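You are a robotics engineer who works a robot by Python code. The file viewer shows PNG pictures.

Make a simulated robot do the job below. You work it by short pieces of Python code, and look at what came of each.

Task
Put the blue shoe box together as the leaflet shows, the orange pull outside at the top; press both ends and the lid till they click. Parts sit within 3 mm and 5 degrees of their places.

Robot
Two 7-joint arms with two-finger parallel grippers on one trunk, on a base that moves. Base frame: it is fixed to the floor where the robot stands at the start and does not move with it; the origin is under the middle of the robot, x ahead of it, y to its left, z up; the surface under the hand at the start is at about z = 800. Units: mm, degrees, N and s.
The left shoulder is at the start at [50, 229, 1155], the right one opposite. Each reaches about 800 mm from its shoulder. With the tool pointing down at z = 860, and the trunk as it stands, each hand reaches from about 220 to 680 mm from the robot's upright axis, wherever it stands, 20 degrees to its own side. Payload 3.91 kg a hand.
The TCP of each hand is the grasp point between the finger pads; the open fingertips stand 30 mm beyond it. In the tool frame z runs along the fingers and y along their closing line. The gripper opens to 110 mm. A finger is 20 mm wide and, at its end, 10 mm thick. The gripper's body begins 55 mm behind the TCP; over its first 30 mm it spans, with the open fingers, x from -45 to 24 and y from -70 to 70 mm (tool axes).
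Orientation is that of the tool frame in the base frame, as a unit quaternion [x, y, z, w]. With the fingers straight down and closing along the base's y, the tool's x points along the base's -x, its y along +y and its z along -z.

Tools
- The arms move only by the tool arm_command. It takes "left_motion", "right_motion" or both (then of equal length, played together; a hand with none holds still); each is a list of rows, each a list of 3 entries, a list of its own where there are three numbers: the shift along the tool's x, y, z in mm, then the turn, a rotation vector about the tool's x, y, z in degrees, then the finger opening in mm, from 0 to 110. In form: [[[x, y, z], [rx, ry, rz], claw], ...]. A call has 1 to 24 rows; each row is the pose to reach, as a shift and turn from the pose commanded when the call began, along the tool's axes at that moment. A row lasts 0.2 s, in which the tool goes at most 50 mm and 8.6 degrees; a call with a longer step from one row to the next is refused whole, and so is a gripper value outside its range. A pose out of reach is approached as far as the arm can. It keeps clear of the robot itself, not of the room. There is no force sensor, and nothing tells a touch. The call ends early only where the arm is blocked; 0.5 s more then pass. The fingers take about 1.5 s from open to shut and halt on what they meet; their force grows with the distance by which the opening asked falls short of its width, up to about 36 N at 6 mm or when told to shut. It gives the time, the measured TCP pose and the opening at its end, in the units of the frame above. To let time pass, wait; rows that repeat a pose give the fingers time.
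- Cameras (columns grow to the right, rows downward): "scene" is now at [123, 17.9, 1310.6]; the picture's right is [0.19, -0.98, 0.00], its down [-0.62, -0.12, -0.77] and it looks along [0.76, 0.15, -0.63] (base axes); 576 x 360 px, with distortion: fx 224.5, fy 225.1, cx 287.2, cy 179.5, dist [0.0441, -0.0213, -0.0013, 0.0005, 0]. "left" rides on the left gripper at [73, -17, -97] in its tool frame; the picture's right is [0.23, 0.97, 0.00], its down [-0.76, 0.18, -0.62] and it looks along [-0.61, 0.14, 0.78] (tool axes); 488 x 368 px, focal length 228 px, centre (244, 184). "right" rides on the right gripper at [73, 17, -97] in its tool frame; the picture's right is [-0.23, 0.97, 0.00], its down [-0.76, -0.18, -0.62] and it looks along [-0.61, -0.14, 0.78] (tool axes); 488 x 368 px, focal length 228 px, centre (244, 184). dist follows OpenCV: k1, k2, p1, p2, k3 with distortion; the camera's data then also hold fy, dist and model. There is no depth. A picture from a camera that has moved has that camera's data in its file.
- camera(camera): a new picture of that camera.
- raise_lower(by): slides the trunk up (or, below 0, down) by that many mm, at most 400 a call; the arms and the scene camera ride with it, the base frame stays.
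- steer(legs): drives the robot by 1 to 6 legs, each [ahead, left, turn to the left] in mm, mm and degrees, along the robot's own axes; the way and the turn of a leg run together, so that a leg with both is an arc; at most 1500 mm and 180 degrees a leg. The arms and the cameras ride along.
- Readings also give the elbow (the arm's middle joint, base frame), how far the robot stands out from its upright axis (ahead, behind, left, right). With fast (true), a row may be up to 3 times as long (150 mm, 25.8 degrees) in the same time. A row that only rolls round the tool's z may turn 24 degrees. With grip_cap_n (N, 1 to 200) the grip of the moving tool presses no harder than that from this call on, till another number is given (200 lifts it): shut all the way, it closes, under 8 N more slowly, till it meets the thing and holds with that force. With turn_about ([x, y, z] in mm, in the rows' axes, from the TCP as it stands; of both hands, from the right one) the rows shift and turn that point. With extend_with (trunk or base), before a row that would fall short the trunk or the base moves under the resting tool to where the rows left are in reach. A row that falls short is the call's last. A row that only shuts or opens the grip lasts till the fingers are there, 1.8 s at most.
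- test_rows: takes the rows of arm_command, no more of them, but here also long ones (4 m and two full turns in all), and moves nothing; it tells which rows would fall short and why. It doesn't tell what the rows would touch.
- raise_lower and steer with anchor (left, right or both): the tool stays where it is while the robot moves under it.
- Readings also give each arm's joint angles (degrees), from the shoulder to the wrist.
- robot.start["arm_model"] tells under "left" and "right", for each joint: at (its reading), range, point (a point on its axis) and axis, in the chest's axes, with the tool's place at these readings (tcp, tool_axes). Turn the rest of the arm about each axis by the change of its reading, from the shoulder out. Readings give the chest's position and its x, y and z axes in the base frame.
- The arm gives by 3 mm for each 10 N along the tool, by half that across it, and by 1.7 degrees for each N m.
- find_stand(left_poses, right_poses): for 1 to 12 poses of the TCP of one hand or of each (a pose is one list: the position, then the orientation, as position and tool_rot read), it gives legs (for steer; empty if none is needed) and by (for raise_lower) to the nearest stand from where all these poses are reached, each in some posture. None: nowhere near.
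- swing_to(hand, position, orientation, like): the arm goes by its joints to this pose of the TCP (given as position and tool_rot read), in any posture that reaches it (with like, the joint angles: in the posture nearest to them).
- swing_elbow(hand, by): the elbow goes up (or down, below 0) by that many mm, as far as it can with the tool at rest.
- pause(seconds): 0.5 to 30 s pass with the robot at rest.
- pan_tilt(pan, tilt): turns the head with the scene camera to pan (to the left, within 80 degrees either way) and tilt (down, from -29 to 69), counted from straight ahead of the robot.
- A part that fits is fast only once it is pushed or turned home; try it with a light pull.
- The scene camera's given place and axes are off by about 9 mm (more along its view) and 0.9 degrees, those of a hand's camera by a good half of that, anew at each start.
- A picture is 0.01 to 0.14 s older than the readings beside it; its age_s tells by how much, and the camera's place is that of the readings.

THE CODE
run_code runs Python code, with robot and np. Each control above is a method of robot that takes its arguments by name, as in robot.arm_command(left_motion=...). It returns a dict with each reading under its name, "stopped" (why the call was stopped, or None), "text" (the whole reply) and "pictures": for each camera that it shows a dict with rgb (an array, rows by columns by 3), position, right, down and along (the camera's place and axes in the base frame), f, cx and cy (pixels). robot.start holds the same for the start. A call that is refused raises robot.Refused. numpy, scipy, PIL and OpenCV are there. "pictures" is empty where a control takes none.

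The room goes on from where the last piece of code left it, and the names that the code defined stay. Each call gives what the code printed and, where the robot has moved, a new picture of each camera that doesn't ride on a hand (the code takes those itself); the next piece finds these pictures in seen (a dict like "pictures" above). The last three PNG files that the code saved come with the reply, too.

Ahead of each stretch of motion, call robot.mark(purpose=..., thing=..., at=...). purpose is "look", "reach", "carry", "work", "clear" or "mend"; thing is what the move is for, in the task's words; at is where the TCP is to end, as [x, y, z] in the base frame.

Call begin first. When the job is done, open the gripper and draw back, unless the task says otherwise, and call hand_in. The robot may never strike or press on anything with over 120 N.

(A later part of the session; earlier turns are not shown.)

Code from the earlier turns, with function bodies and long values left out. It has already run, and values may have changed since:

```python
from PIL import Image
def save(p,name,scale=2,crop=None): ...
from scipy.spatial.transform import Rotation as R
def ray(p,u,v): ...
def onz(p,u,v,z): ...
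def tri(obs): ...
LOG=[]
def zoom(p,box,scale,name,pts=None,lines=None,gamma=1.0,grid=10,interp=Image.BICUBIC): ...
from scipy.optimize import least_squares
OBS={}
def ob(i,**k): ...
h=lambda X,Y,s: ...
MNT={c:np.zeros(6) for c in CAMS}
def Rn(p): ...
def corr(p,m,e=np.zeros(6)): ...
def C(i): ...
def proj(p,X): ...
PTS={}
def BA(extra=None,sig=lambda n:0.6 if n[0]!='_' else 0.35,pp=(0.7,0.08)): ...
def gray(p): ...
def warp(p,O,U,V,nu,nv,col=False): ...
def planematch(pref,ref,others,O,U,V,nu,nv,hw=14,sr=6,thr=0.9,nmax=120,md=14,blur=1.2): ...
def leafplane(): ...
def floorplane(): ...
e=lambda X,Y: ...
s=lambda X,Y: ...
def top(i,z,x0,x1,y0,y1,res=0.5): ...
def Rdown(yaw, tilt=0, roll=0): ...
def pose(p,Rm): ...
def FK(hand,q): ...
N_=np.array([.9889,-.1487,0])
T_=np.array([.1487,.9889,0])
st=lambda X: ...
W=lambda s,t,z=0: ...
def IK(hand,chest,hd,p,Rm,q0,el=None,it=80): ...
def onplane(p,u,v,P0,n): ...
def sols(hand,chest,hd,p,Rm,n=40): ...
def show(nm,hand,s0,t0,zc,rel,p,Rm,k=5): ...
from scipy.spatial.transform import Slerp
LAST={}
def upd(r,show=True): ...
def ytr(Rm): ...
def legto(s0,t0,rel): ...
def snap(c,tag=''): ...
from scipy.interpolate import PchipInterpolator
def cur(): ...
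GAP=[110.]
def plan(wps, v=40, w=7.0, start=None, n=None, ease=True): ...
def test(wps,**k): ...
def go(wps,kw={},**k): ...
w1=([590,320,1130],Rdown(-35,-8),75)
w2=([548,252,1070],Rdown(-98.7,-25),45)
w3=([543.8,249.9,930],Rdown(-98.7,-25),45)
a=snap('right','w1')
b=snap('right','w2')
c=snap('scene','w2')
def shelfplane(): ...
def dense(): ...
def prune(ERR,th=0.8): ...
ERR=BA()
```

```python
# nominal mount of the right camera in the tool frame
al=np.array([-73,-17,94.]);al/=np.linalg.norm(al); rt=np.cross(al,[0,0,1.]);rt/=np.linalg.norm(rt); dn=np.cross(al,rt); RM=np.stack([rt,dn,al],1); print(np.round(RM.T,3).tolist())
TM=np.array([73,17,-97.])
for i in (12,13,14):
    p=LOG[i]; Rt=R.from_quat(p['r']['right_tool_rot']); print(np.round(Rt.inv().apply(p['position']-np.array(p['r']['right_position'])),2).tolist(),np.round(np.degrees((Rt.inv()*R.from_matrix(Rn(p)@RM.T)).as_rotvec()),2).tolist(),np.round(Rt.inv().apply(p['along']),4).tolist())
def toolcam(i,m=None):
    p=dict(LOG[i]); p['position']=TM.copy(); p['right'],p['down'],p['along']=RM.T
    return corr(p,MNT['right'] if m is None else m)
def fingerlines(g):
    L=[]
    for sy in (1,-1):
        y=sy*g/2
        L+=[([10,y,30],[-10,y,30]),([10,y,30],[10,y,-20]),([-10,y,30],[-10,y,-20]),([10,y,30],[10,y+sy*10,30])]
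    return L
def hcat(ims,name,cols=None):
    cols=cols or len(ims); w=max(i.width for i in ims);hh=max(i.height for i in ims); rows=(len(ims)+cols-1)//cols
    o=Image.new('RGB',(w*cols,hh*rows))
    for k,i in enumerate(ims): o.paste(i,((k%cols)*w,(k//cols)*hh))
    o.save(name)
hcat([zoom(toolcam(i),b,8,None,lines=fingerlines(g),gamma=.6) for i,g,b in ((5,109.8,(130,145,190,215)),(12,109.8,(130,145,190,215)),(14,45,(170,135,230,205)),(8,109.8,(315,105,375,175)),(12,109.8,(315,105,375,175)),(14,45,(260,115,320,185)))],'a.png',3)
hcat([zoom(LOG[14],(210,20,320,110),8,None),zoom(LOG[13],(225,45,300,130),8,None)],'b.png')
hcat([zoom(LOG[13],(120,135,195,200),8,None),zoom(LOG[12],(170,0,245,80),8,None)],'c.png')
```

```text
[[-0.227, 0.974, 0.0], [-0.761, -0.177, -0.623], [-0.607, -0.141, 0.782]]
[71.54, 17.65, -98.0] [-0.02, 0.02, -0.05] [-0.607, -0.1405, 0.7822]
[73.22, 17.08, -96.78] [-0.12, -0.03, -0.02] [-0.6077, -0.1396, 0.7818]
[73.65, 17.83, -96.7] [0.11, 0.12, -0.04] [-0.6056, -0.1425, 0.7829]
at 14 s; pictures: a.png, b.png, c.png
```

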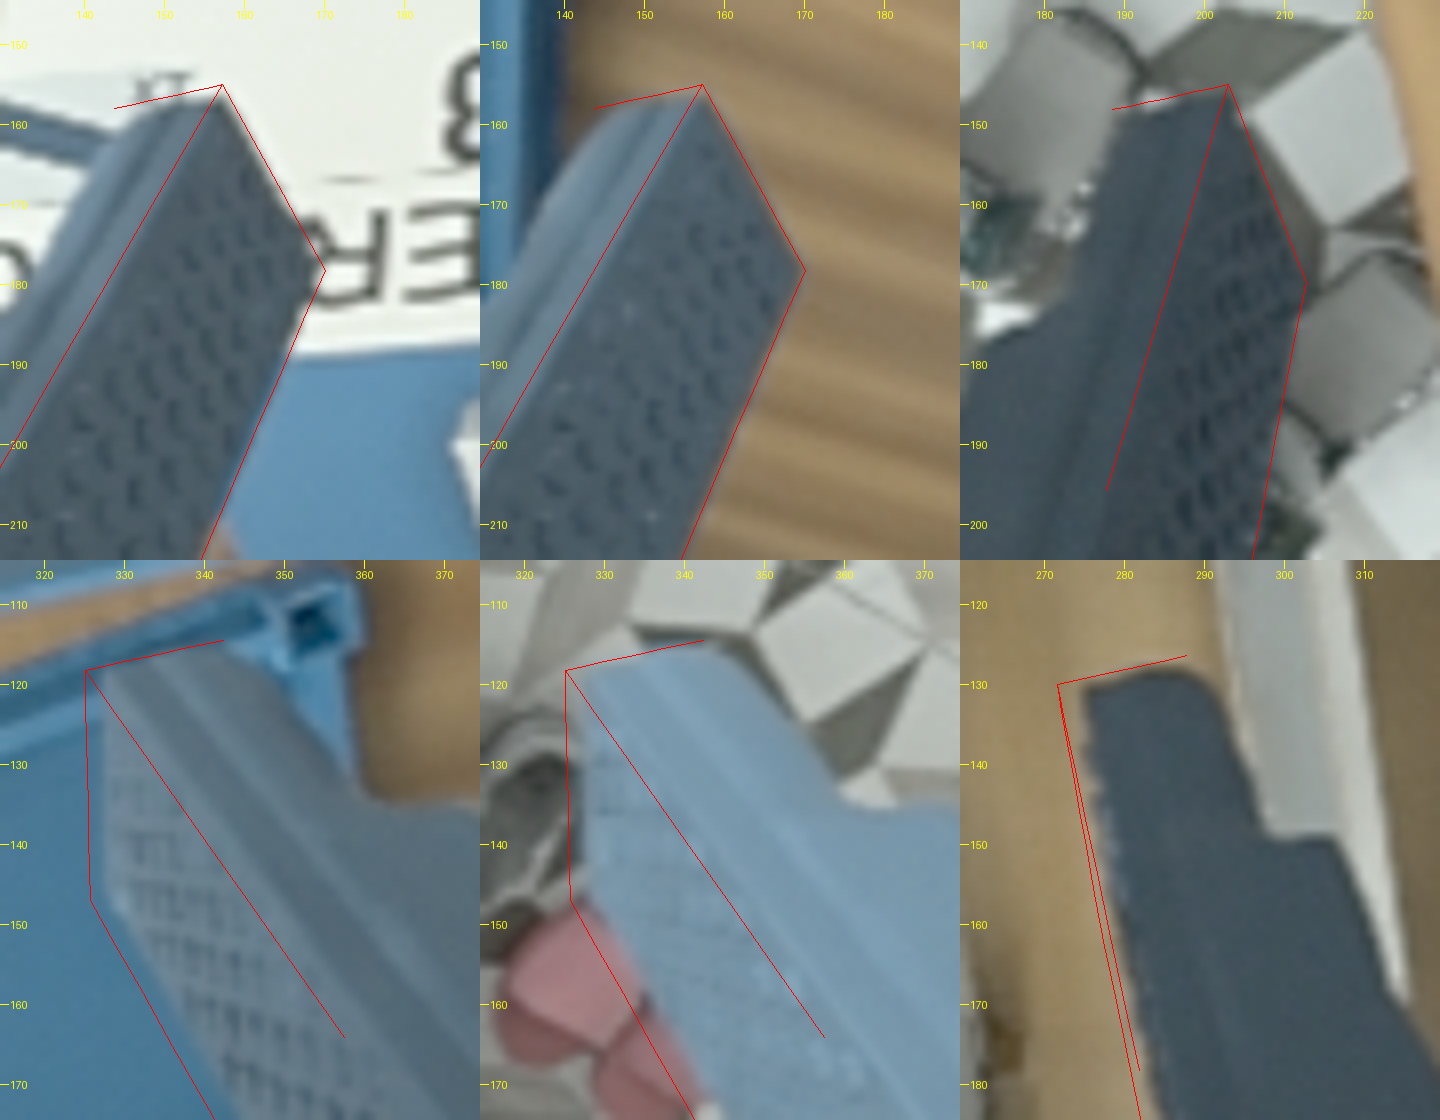

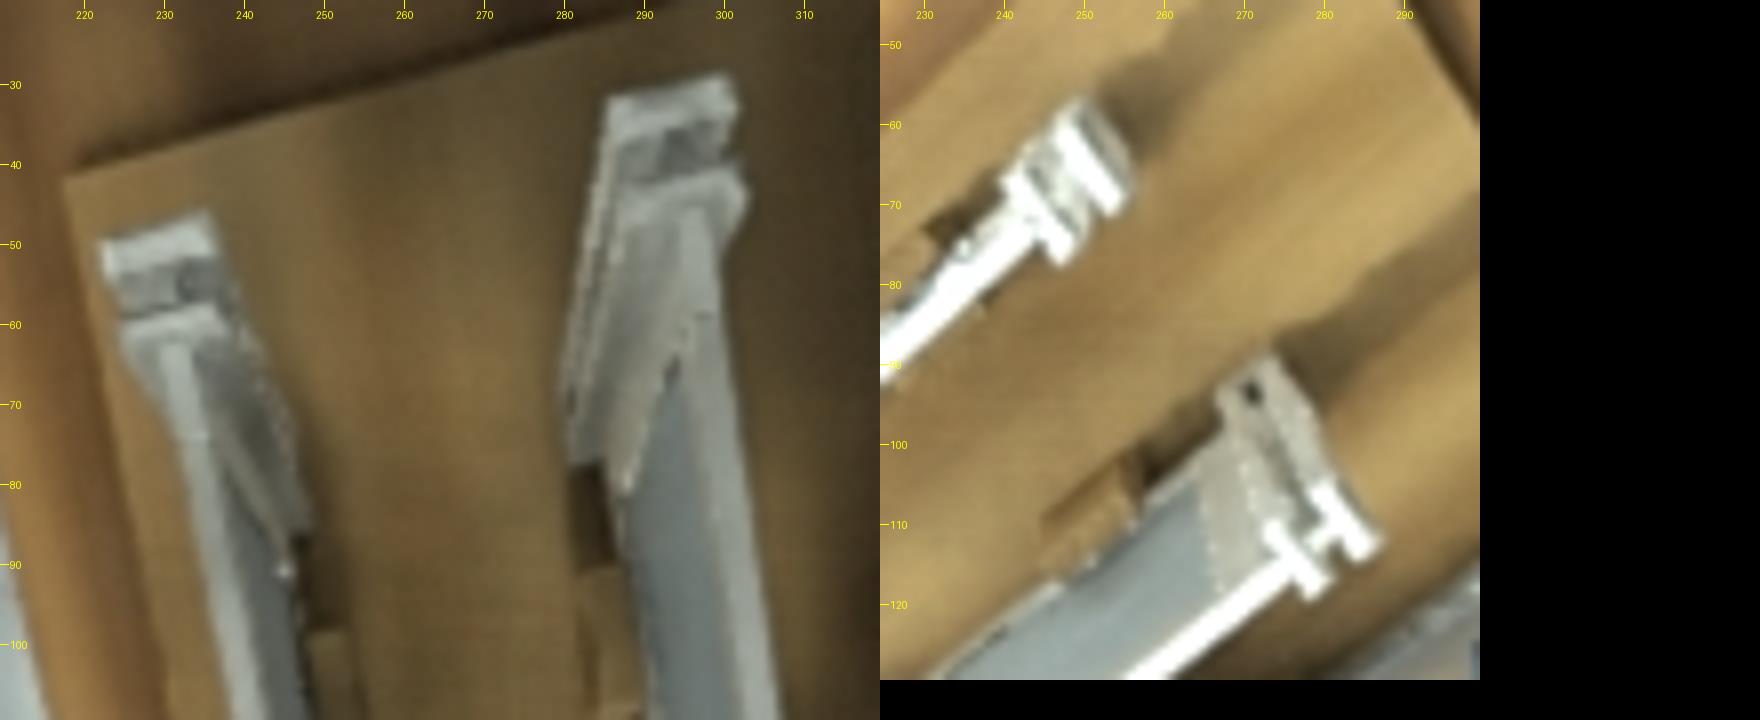

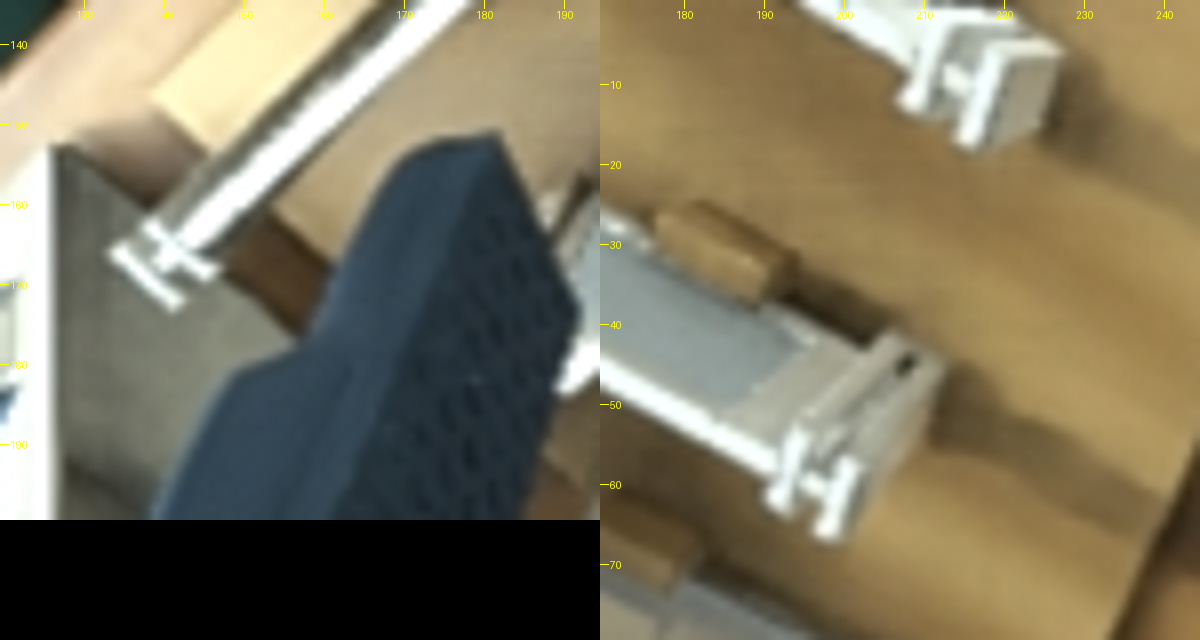

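```python
ob(14,e1L=(230,54.3),e2L=(294.2,38.1)); ob(13,e1L=(247.1,68.5),e1R=(140,167.1),e2L=(279.7,111.9)); ob(12,e1L=(213.6,10.7),e2L=(196,60.1))
ob(7,e1R=e(130,346),e1L=e(1025,550),e2R=e(190,607),e2L=e(985,771)); ob(5,e1R=h(1230,155,3),e2R=h(1186,295,3)); ob(8,e2R=(200+655/6-.5,122/6-.5))
ob(4,e1R=h(505,503,3),e1L=h(812,598,3),e2R=h(486,578,3),e2L=h(775,660,3))
sig=lambda n:0.35 if n[0] in '_e' else (1.2 if n[:4] in('shel','rack') else 0.7)
# fingertip symmetry: the inner faces are seen at these pixels (tip edge midpoints)
FING=[(109.8,(163.4,167.8),(327.6,132.5)),(45.0,(206.8,159.0),(277.0,144.5))]
def extra(M,E):
    tc=toolcam(14,M['right']); out=[]
    for g,a,b in FING:
        pa=onplane(tc,*a,np.array([0,0,30.]),np.array([0,0,1.])); pb=onplane(tc,*b,np.array([0,0,30.]),np.array([0,0,1.]))
        out+=[(pa[1]+pb[1])/2/0.35,(pa[0]+pb[0])/2/1.2]
    return np.array(out)
print(extra(MNT,None))
ERR=BA(extra,sig); print(extra(MNT,None))
for n in ('e1L','e1R','e2L','e2R','blueTL','blueTR','frontTL','frontTR','sFL','sFR'): print(n,PTS[n],{i:round(ERR[(n,i)],2) for i in OBS[n]})
for a,b in (('e1L','e1R'),('e2L','e2R'),('blueTL','blueTR'),('frontTL','frontTR')):
    d=PTS[a]-PTS[b]; print(a,(PTS[a]+PTS[b])/2,np.linalg.norm(d).round(1),np.degrees(np.arctan2(-d[0],d[1])).round(2))
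```

```text
[ 1.  -0.1  0.9 -0.6]
scene [7.33, 2.06, -11.35, -0.83, 0.69, 0.11] sd [0.77, 0.99, 1.21, 0.06, 0.08, 0.07]
left [4.61, -0.98, 6.09, -0.34, 0.17, 0.19] sd [0.72, 0.89, 1.16, 0.07, 0.07, 0.08]
right [3.28, 2.24, -4.66, 0.35, -0.45, 0.25] sd [0.31, 0.58, 1.1, 0.06, 0.07, 0.08]
0 198 med 0.09 max 1.95 shelfFL [0.01, -0.13, 0.12, 0.0, 0.01, -0.0]
1 131 med 0.10 max 0.65 rackFL [-0.23, -0.05, 0.36, 0.02, 0.04, -0.04]
2 35 med 0.08 max 0.73 leafBL [0.65, -0.16, -0.13, -0.01, 0.01, 0.05]
3 217 med 0.10 max 0.92 shelfFL [0.13, -0.08, 0.13, -0.0, 0.01, -0.01]
4 178 med 0.11 max 0.94 leafBL [-0.31, 0.31, -0.54, 0.02, 0.03, -0.02]
5 66 med 0.09 max 0.59 rackFR [0.2, -0.34, -0.33, -0.03, 0.04, -0.05]
6 144 med 0.11 max 0.77 blueTR [-0.19, 0.03, -0.22, 0.01, -0.02, 0.01]
7 93 med 0.11 max 1.06 rackFL [0.5, 0.02, -0.05, -0.04, -0.04, -0.0]
8 50 med 0.08 max 0.51 frontTR [-0.61, 0.44, -0.0, -0.02, 0.02, 0.0]
9 125 med 0.09 max 1.98 rackFL [-0.07, 0.14, -0.03, -0.01, 0.02, -0.02]
10 30 med 0.08 max 1.03 shelfBL [-0.04, -0.06, 0.03, -0.01, -0.0, 0.01]
11 136 med 0.10 max 0.77 _f_12_35 [0.11, -0.06, 0.05, 0.03, -0.03, 0.06]
12 118 med 0.17 max 0.99 shelfBL [-0.55, 0.15, 0.76, 0.06, 0.03, -0.07]
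13 31 med 0.21 max 1.08 e1L [0.31, 0.26, -0.18, -0.02, 0.0, 0.01]
14 7 med 0.21 max 0.45 rackFL [0.11, -0.46, -0.07, -0.05, -0.03, 0.03]
15 22 med 0.07 max 0.26 _f_4_44 [-0.01, -0.02, 0.01, -0.01, 0.0, 0.0]
[ 0.3 -0.1  0.2 -0.6]
e1L [561.5 353.3 942.9] {14: np.float64(0.31), 13: np.float64(1.08), 12: np.float64(0.56), 7: np.float64(0.16), 4: np.float64(0.3)}
e1R [528.6 149.2 943.3] {13: np.float64(0.17), 7: np.float64(0.25), 5: np.float64(0.3), 4: np.float64(0.38)}
e2L [624.4 342.9 943.5] {14: np.float64(0.2), 13: np.float64(0.24), 12: np.float64(0.07), 7: np.float64(0.14), 4: np.float64(0.66)}
e2R [591.2 139.5 943.8] {7: np.float64(0.15), 5: np.float64(0.19), 8: np.float64(0.08), 4: np.float64(0.29)}
blueTL [758.2 375.7 926.8] {6: np.float64(0.16), 7: np.float64(0.43), 8: np.float64(0.34), 3: np.float64(0.68), 13: np.float64(0.56), 12: np.float64(0.46), 10: np.float64(0.33)}
blueTR [710.9  67.1 923.6] {6: np.float64(0.77), 8: np.float64(0.13), 3: np.float64(0.62), 4: np.float64(0.19), 12: np.float64(0.8)}
frontTL [695.6 385.9 926.3] {6: np.float64(0.22), 7: np.float64(0.27), 3: np.float64(0.08), 4: np.float64(0.44), 13: np.float64(0.69), 12: np.float64(0.9), 10: np.float64(0.46), 9: np.float64(1.04)}
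frontTR [646.9  77.4 926.9] {6: np.float64(0.14), 7: np.float64(0.08), 8: np.float64(0.51), 3: np.float64(0.56), 4: np.float64(0.16), 13: np.float64(0.57), 10: np.float64(0.26), 9: np.float64(0.23)}
sFL [1012.4  222.4  821.9] {6: np.float64(0.06), 7: np.float64(0.05), 3: np.float64(0.14)}
sFR [1012.   -94.2  824.5] {6: np.float64(0.35), 8: np.float64(0.16), 3: np.float64(0.29)}
e1L [545.1 251.3 943.1] 206.7 -9.16
e2L [607.8 241.2 943.6] 206.1 -9.26
blueTL [734.6 221.4 925.2] 312.2 -8.71
frontTL [671.2 231.6 926.6] 312.3 -8.97
at 14 s; pictures: none, as the robot has not moved
```

```python
def toolpose(i):
    p=LOG[i]; Rt=R.from_matrix(Rn(p)@RM.T); return np.array(p['position'])-Rt.apply(TM),Rt
EST=[None]
def look(tag=''):
    i=snap('right',tag); p,Rm=toolpose(i); p0,R0=np.array(LAST['right_position']),R.from_quat(LAST['right_tool_rot'])
    EST[0]=(LAST['time_s'],(p+p0)/2,R.concatenate([Rm,R0]).mean([2,1])); print('   pic',i,'cam-derived tcp',p,np.round(ytr(Rm),2).tolist()); return i
def cur():
    if EST[0] and EST[0][0]==LAST['time_s']: return EST[0][1].copy(),EST[0][2]
    return np.array(LAST['right_position'],float),R.from_quat(LAST['right_tool_rot'])
look()
RG=Rdown(-99.2,-25)
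go([([545.1,251.3,985],RG,40)]); a=look('pre1')
def boxlines(c,ax,ay,hx,hy,z0,z1,col=(255,0,0)):
    c=np.array([c[0],c[1],0.]); q=[c+sx*hx*ax+sy*hy*ay for sx,sy in((1,1),(1,-1),(-1,-1),(-1,1))]; L=[];Z=np.array([0,0,1.])
    for k in range(4):
        L+=[(q[k]+z1*Z,q[(k+1)%4]+z1*Z,col),(q[k]+z0*Z,q[(k+1)%4]+z0*Z,col),(q[k]+z0*Z,q[k]+z1*Z,col)]
    return L
def axes(yaw): a=np.radians(yaw); return np.array([np.cos(a),np.sin(a),0]),np.array([-np.sin(a),np.cos(a),0])
ax,ay=axes(-9.2)
L=boxlines(PTS['e1L'],ax,ay,7,7,805,943)+boxlines((545.1,251.3),ax,ay,2,96,823,943,(0,255,0))+boxlines(PTS['e2L'],ax,ay,7,7,805,943)
hcat([zoom(C(a),(170,0,330,230),5,None,lines=L,gamma=.7),zoom(C(a),(170,0,330,230),5,None,gamma=.7)],'a.png')
```

```text
pic 16 cam-derived tcp [ 549.5  252.2 1068.6] [261.59, -25.36, -0.01]
stopped None t 15.9 | R [546.1, 251.3, 984.8] ypr [260.68, -24.91, 0.06] gap 39.5 q [67.0, 66.2, -92.8, 133.1, -123.7, 56.2, 24.6] elbow(s,t,z) [ 140.4 -634.8 1220.7] base [149.1, 213.0, 31.9] chest z 1278.8
   rows 4 off [ 1.   0.  -0.2] [-0.08, 0.07, -0.09]
   pic 17 cam-derived tcp [546.1 251.3 984.6] [260.78, -25.04, -0.06]
at 16 s; pictures: scene, a.png
```

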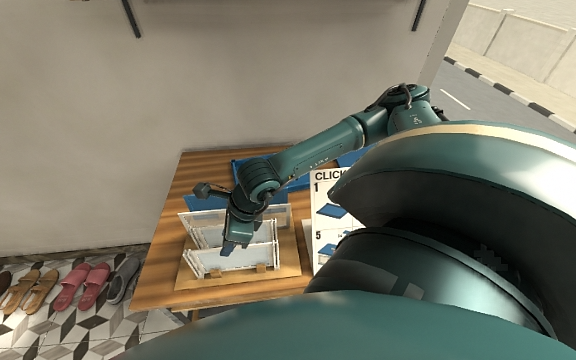

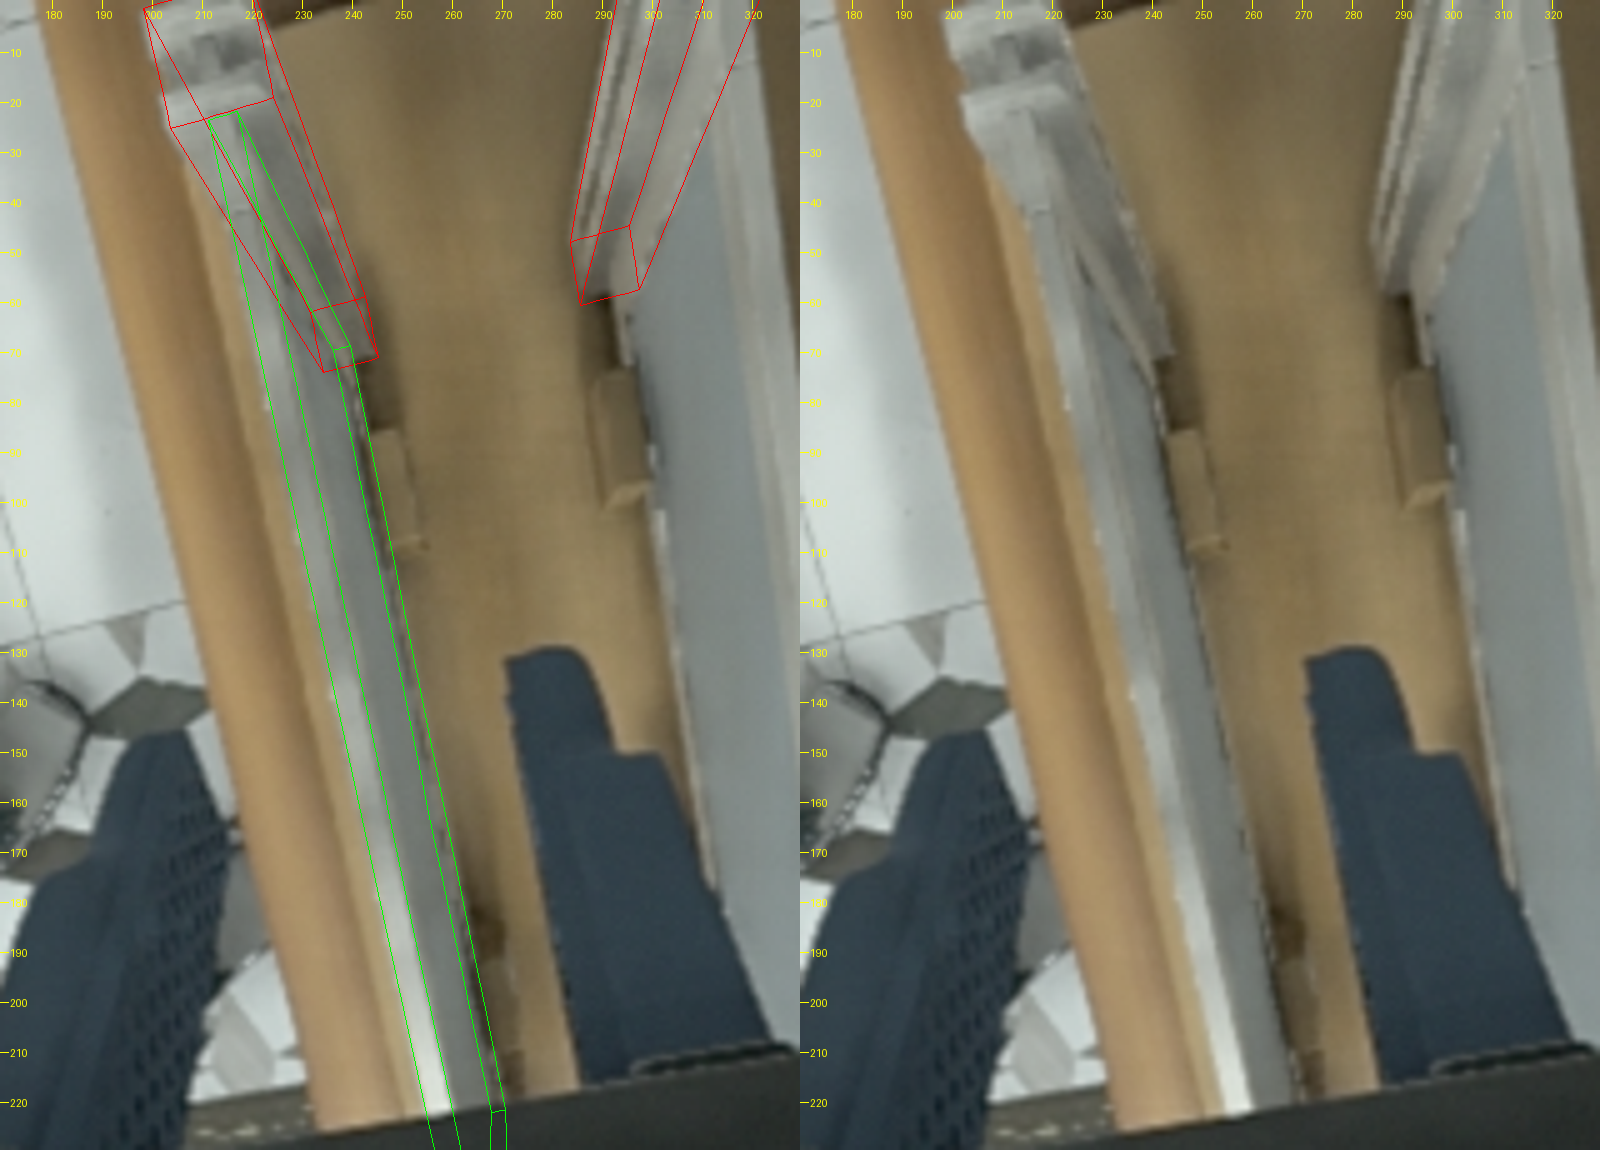

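```python
def grip(g,**kw):
    r=upd(robot.arm_command(right_motion=[[[0,0,0],[0,0,0],g]],**kw)); GAP[0]=g; return r
go([([545.0,251.3,926],RG,22)]); a=look('pre1b')
grip(0); b=look('grip1')
hcat([zoom(C(a),(170,0,330,230),5,None,lines=L,gamma=.7),zoom(C(b),(170,0,330,230),5,None,lines=L,gamma=.7)],'a.png')
```

```text
stopped None t 16.8 | R [543.9, 250.0, 925.6] ypr [260.68, -24.91, 0.06] gap 22.2 q [61.0, 62.9, -97.6, 126.8, -133.4, 49.5, 27.0] elbow(s,t,z) [ 140.4 -621.2 1197.2] base [149.1, 213.0, 31.9] chest z 1278.8
   rows 3 off [-1.1 -1.3 -0.4] [-0.08, 0.07, -0.09]
   pic 18 cam-derived tcp [544.  250.4 926.2] [260.69, -24.98, 0.1]
stopped None t 17.6 | R [543.8, 249.8, 925.7] ypr [260.68, -24.91, 0.06] gap 3.7 q [60.9, 62.9, -97.6, 126.8, -133.4, 49.5, 26.9] elbow(s,t,z) [ 136.4 -619.8 1196.3] base [149.1, 213.0, 31.9] chest z 1278.7
   pic 19 cam-derived tcp [543.9 250.2 926.3] [260.7, -24.99, 0.11]
at 18 s; pictures: scene, a.png
```

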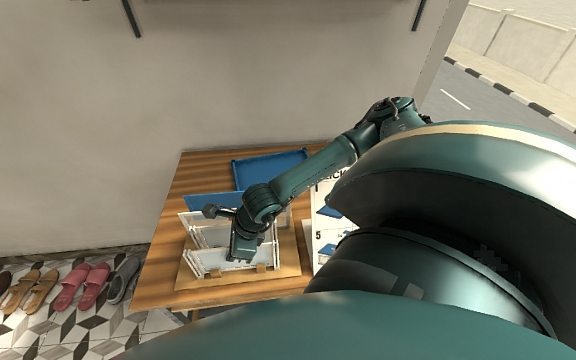

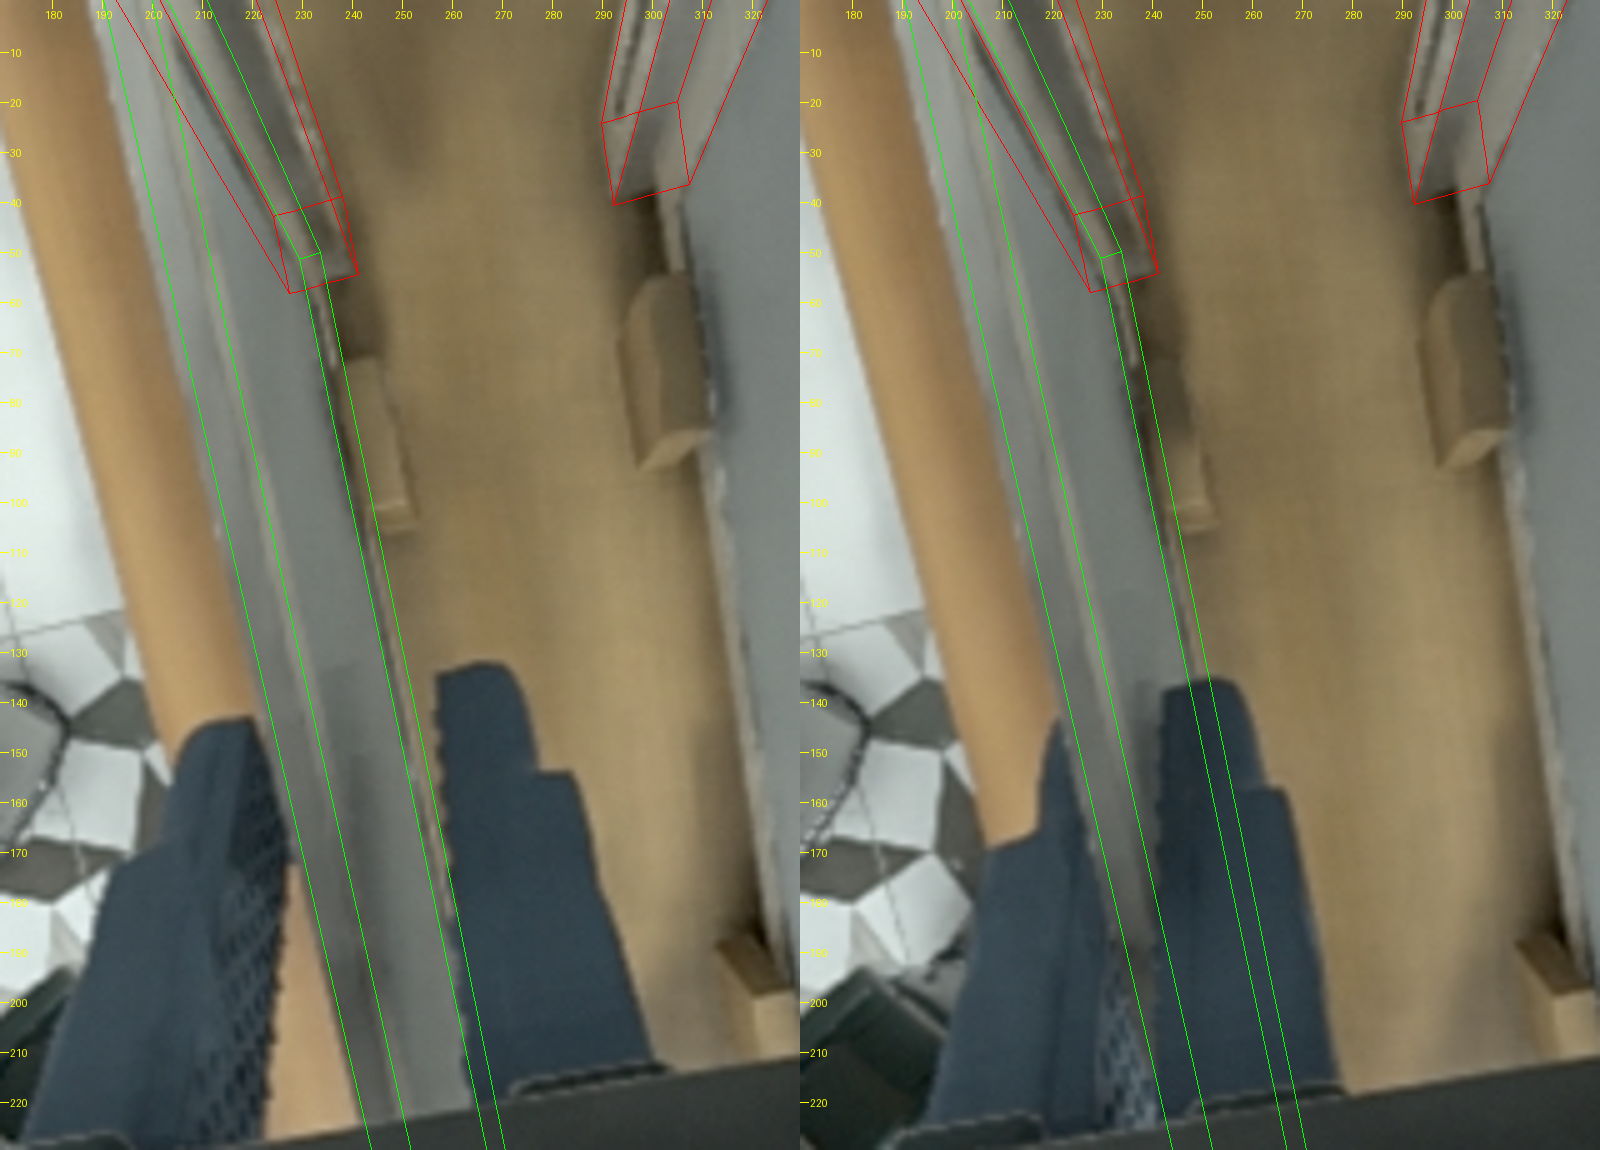

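```python
CMD=[np.array([544.6,250.8,926.0]),RG]
def cur(): return CMD[0].copy(),CMD[1]
def go(wps,kw={},blend=0.0,**k):
    rows=plan(wps,**k); assert len(rows)<=24,len(rows)
    r=upd(robot.arm_command(right_motion=rows,**kw)); GAP[0]=wps[-1][2]
    p,Rm=np.array(r['right_position']),R.from_quat(r['right_tool_rot'])
    tp,tR=np.array(wps[-1][0],float),wps[-1][1]; dr=(Rm*tR.inv()).as_rotvec()
    print('   rows',len(rows),'off',p-tp,np.round(np.degrees(dr),2).tolist())
    if r['stopped']: print(r['text'])
    CMD[0]=tp+blend*(p-tp); CMD[1]=R.from_rotvec(blend*dr)*tR
    return r
wp=[([544.6,250.8,975],RG,0),([552,250,1075],RG,0),([700,235,1095],Rdown(222,-25),0),([885,220,1072],Rdown(180.7,-25),0)]
test(wp+[([907,219,920],Rdown(180.7,-25),0)])
robot.mark(purpose='carry',thing='first end panel',at=[907,219,926])
go(wp); a=look('carry1'); b=snap('scene','carry1')
zoom(LOG[a],(0,0,488,280),3,'a.png',grid=20,gamma=.7)
```

```text
22 every row is in reach
stopped None t 21.5 | R [883.6, 222.4, 1074.5] ypr [180.77, -25.07, -0.29] gap 3.6 q [83.3, 46.7, -84.6, 70.9, -115.8, 75.4, 58.4] elbow(s,t,z) [ 172.1 -524.  1252.2] base [149.1, 213.0, 31.9] chest z 1277.1
   rows 17 off [-1.4  2.4  2.5] [-0.26, -0.07, -0.05]
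   pic 20 cam-derived tcp [ 883.6  221.4 1073.5] [180.62, -25.14, -0.36]
at 21 s; pictures: scene, a.png
```

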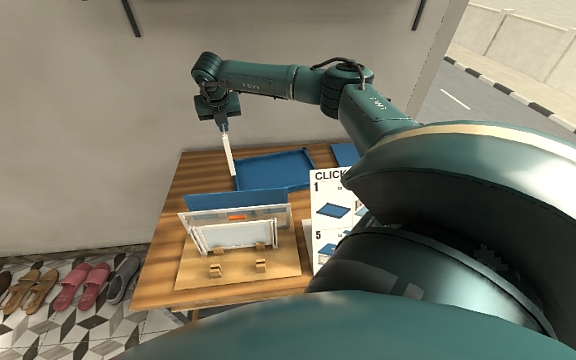

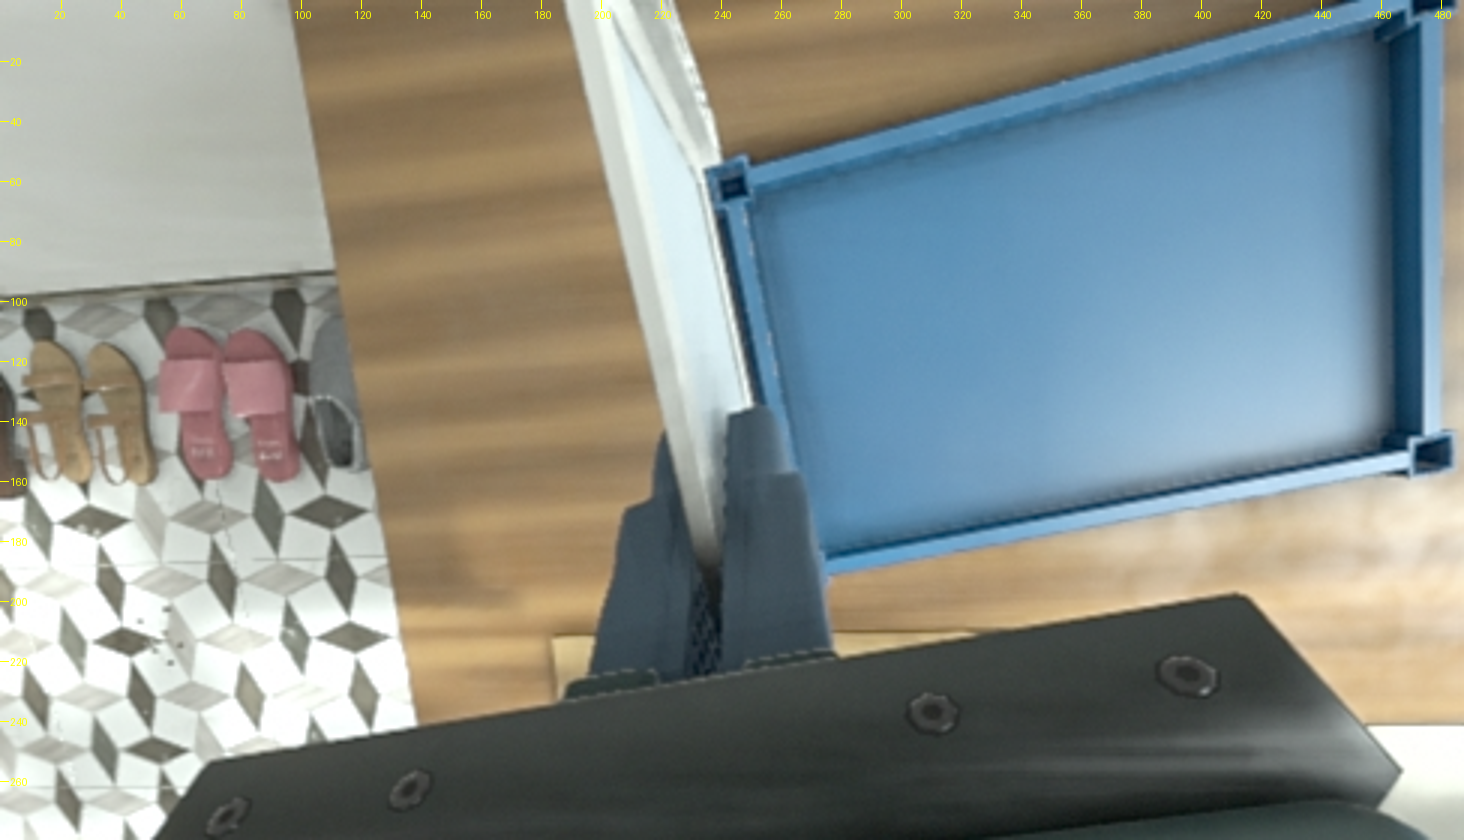

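```python
def sync(b=1.0):
    _,p,Rm=EST[0]; CMD[0]=CMD[0]+b*(p-CMD[0]); CMD[1]=R.from_rotvec(b*(Rm*CMD[1].inv()).as_rotvec())*CMD[1]; print('CMD',CMD[0],np.round(ytr(CMD[1]),2).tolist())
sync(0.85)
hcat([zoom(LOG[20],(220,40,270,90),14,None,gamma=.8,grid=5),zoom(LOG[20],(440,128,488,178),14,None,gamma=.8,grid=5),zoom(LOG[20],(440,0,488,40),14,None,gamma=.8,grid=5),zoom(LOG[14],(420,80,470,130),14,None,gamma=.5,grid=5)],'a.png',2)
Image.fromarray(top(20,822,770,1050,-130,260,0.25)).save('b.png')
```

```text
CMD [ 883.8  221.6 1073.7] [180.68, -25.1, -0.28]
at 21 s; pictures: a.png, b.png
```

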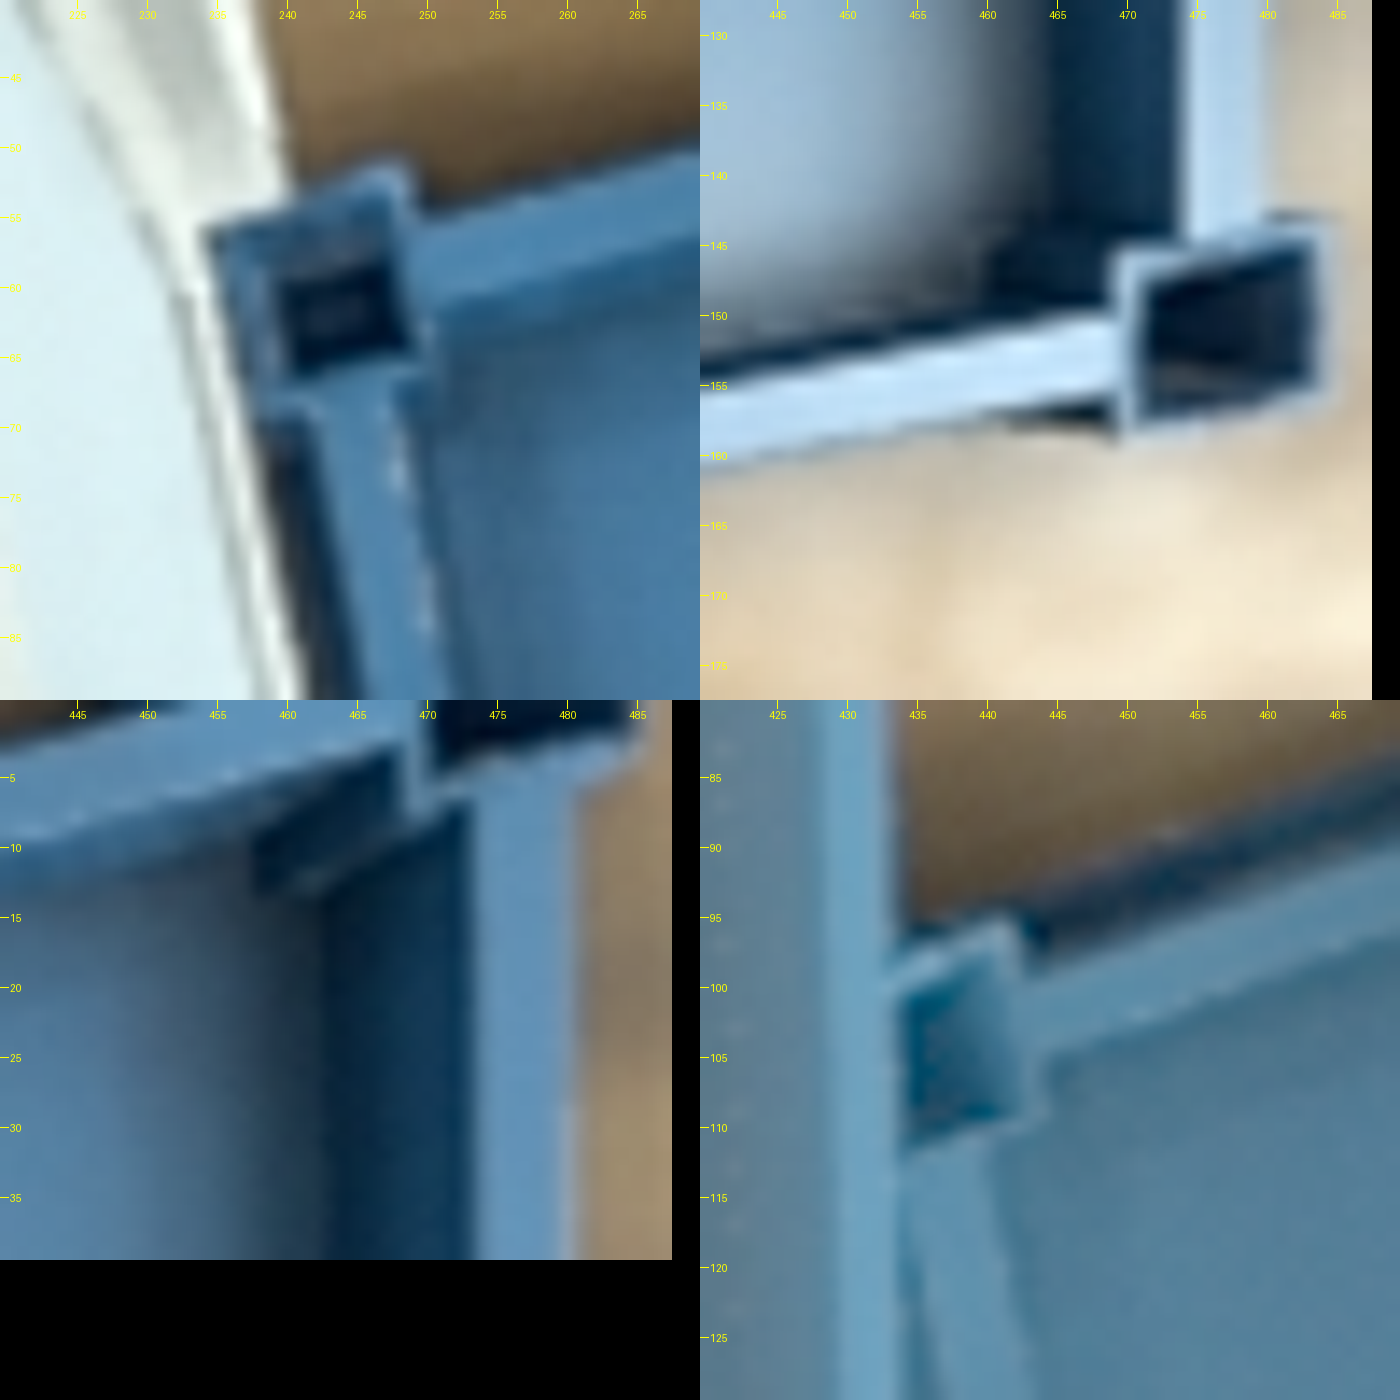

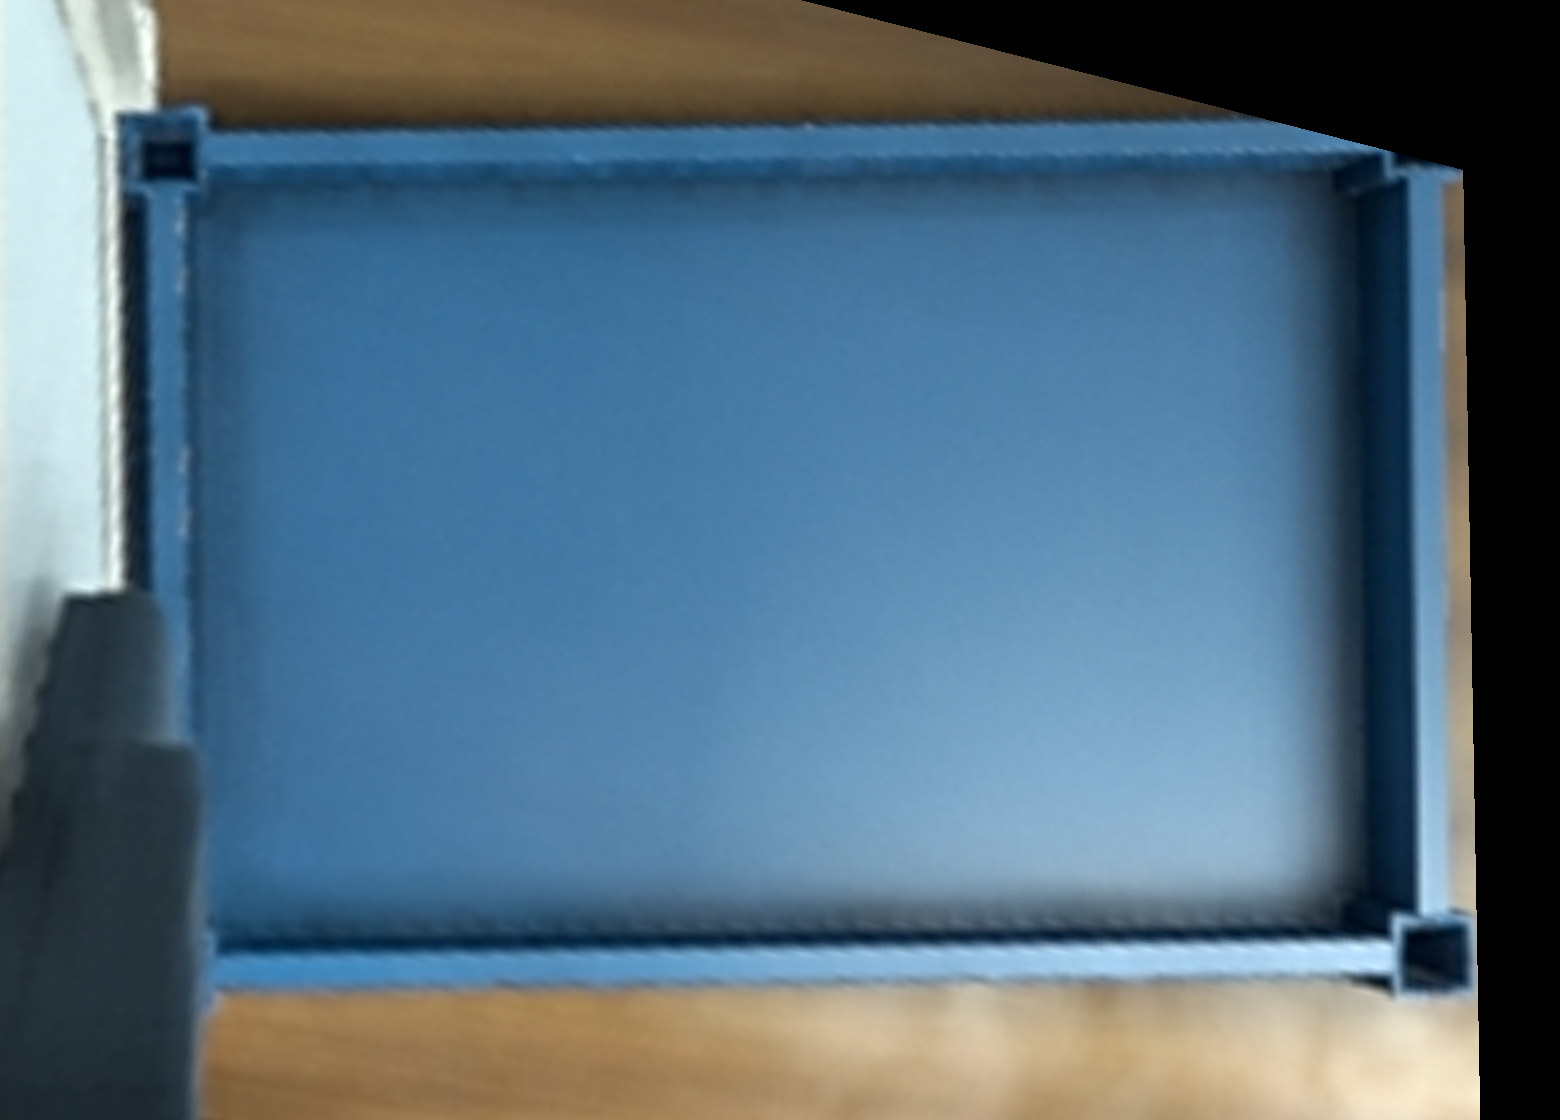

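```python
from scipy.ndimage import map_coordinates
def edgepts(p,A,B,n=6,sr=2.0,thr=4,pol=0,valid=None):
    # for n runs along the 3D segment A-B: (fraction, picture point of the edge, normal, strength)
    A=np.array(A,float);B=np.array(B,float); img=p['rgb'].astype(np.float32); H,Wd=img.shape[:2]; out=[]
    offs=np.arange(-sr-1,sr+1.01,0.125)
    for k in range(n):
        fr=(k+np.linspace(0.05,0.95,9))/n; q=proj(p,A+fr[:,None]*(B-A)); d=q[-1]-q[0]
        if np.linalg.norm(d)<1e-6 or q[:,0].min()<3 or q[:,0].max()>Wd-4 or q[:,1].min()<3 or q[:,1].max()>H-4: continue
        if valid is not None and not valid(q): continue
        nn=np.array([-d[1],d[0]])/np.linalg.norm(d); G=q[:,None,:]+offs[None,:,None]*nn
        pr=np.stack([map_coordinates(img[...,c],[G[...,1],G[...,0]],order=1).mean(0) for c in range(3)],1)
        dg=pr[8:]-pr[:-8]; o=offs[4:-4]
        g=np.linalg.norm(dg,axis=1) if pol==0 else pol*dg.sum(1)/1.73
        j=g.argmax()
        if g[j]<thr or j<2 or j>len(g)-3: continue
        lo=j;hi=j
        while lo>0 and g[lo-1]>.7*g[j]: lo-=1
        while hi<len(g)-1 and g[hi+1]>.7*g[j]: hi+=1
        w=g[lo:hi+1]-.7*g[j]; oo=(o[lo:hi+1]*w).sum()/w.sum()
        out.append((fr[4],q[4]+oo*nn,nn,g[j],oo))
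    return out
def fitedges(model,x0,prior,views,its=3,sr=2.0,pp=(0.6,0.08),sg=0.35,verbose=True,cams=None):
    # model(x)-> dict name:(A,B); views: {pic:[(name,f0,f1,n)]}
    x0=np.array(x0,float); ims=list(views); nx=len(x0); z=np.r_[x0,np.zeros(6*len(ims))]
    base=lambda i:(cams[i] if cams else corr(LOG[i],MNT[LOG[i]['cam']]))
    cam=lambda z,j:corr(base(ims[j]),np.zeros(6),z[nx+6*j:nx+6*j+6])
    for it in range(its):
        M=model(z[:nx]); D=[]
        for j,i in enumerate(ims):
            c=cam(z,j); dd=[]
            for v in views[i]:
                nm,f0,f1,n=v[:4]; A,B=M[nm]
                for fr,q,nn,g,oo in edgepts(c,A+f0*(B-A),A+f1*(B-A),n,sr if it==0 else min(sr,1.5),pol=v[4] if len(v)>4 else 0): dd.append((nm,f0+fr*(f1-f0),q,nn))
            D.append(dd)
        def f(z,det=False):
            M=model(z[:nx]); res=[]
            for j,dd in enumerate(D):
                if not dd: res.append(np.zeros(0)); continue
                q=proj(cam(z,j),[M[a][0]+fr*(M[a][1]-M[a][0]) for a,fr,_,_ in dd])
                res.append(((np.array([d[2] for d in dd])-q)*np.array([d[3] for d in dd])).sum(1))
            if det: return res
            r=np.concatenate(res)/sg; r=r/(1+r*r/2)**.25
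            return np.r_[r,(z[:nx]-x0)/prior,z[nx:]/np.tile([pp[0]]*3+[pp[1]]*3,len(ims))]
        s=least_squares(f,z,x_scale=np.r_[np.minimum(prior,1),np.tile([.5]*3+[.1]*3,len(ims))]); z=s.x
    sd=np.sqrt(np.diag(np.linalg.inv(s.jac.T@s.jac)))[:nx]
    if verbose:
        print('x',np.round(z[:nx],2).tolist(),'\nsd',np.round(sd,2).tolist())
        for j,(dd,r) in enumerate(zip(D,f(z,True))):
            by={}
            for d,e_ in zip(dd,r): by.setdefault(d[0],[]).append(e_)
            print(' pic',ims[j],np.round(z[nx+6*j:nx+6*j+6],2).tolist(),{k:(len(v),round(float(np.median(v)),2)) for k,v in by.items()})
    return z[:nx],{i:cam(z,j) for j,i in enumerate(ims)}
def basemodel(x):
    cx,cy,zt,yaw,hx,hy,rw,so=x; ax,ay=axes(yaw); c=np.array([cx,cy,zt]); M={}
    Pn=lambda a,b:c+a*ax+b*ay
    for nm,sg_ in (('F',1),('N',-1)):
        M[nm+'o']=(Pn(sg_*(hx+rw),hy-12),Pn(sg_*(hx+rw),-hy+12)); M[nm+'i']=(Pn(sg_*(hx-rw),hy-12),Pn(sg_*(hx-rw),-hy+12))
    for nm,sg_ in (('L',1),('R',-1)):
        M[nm+'o']=(Pn(hx-12,sg_*(hy+rw)),Pn(-hx+12,sg_*(hy+rw))); M[nm+'i']=(Pn(hx-12,sg_*(hy-rw)),Pn(-hx+12,sg_*(hy-rw)))
    for a,sa in (('F',1),('N',-1)):
        for b,sb in (('L',1),('R',-1)):
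            for nm,w in (('',so),('in',so-2.2)):
                M[a+b+nm+'+x']=(Pn(sa*hx+w,sb*hy+w),Pn(sa*hx+w,sb*hy-w));M[a+b+nm+'-x']=(Pn(sa*hx-w,sb*hy+w),Pn(sa*hx-w,sb*hy-w))
                M[a+b+nm+'+y']=(Pn(sa*hx+w,sb*hy+w),Pn(sa*hx-w,sb*hy+w));M[a+b+nm+'-y']=(Pn(sa*hx+w,sb*hy-w),Pn(sa*hx-w,sb*hy-w))
    return M
xb0=[910.5,61,822,0.7,103.2,158,4,10]
V={20:[('Fo',0,.9,6),('Fi',0,.9,6),('No',.05,1,6),('Ni',.05,1,6),('Ro',0,1,4),('Ri',0,1,4),('Lo',0,.5,4),('Li',0,.5,4)],
   8:[('Fo',.3,1,5),('Fi',.3,1,5),('No',.2,1,5),('Ni',.2,1,5),('Ro',0,1,4),('Ri',0,1,4)],
   12:[('Fo',.1,1,5),('Fi',.1,1,5),('No',0,.9,5),('Ni',0,.9,5),('Lo',0,1,4),('Li',0,1,4)],
   14:[('Lo',.75,1,3),('Li',.75,1,3),('No',.2,.9,4),('Ni',0.1,.9,4)]}
xb,cs=fitedges(basemodel,xb0,np.array([5,5,3,1,.3,2,.5,.1]),V,its=4)
ML=lambda M:[(a,b) for a,b in M.values()]
hcat([zoom(cs[20],(220,0,488,200),4,None,lines=ML(basemodel(xb)),gamma=.8),zoom(cs[8],(210,100,370,225),6,None,lines=ML(basemodel(xb)),gamma=.6),zoom(cs[12],(0,60,160,190),6,None,lines=ML(basemodel(xb)),gamma=.6),zoom(cs[14],(400,70,488,200),6,None,lines=ML(basemodel(xb)),gamma=.6)],'a.png',2)
```

```text
x [912.18, 60.81, 820.38, 0.67, 103.11, 158.24, 4.18, 10.0] 
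sd [0.65, 0.58, 0.86, 0.08, 0.19, 0.34, 0.07, 0.1]
 pic 20 [0.23, 0.77, 0.17, 0.06, -0.02, -0.02] {'Fo': (6, 0.08), 'Fi': (6, -0.1), 'No': (6, -0.0), 'Ni': (6, -0.03), 'Ro': (4, 0.13), 'Ri': (4, -0.09), 'Lo': (4, 0.17), 'Li': (4, -0.41)}
 pic 8 [0.13, -0.02, -0.03, -0.0, -0.0, 0.01] {'Fo': (4, -0.15), 'Fi': (2, 0.13), 'No': (5, 0.0), 'Ni': (5, 0.07), 'Ro': (4, -0.17), 'Ri': (4, 0.16)}
 pic 12 [-0.28, -0.15, -0.11, -0.0, 0.06, -0.04] {'Fo': (5, -0.13), 'Fi': (5, 0.13), 'No': (4, -0.02), 'Ni': (4, -0.01), 'Lo': (4, 0.03), 'Li': (4, 0.03)}
 pic 14 [-0.11, -0.6, 0.04, -0.07, 0.01, -0.06] {'Lo': (3, -0.01), 'Li': (3, 0.1), 'No': (4, -0.07), 'Ni': (4, 0.05)}
at 21 s; pictures: none, as the robot has not moved
```

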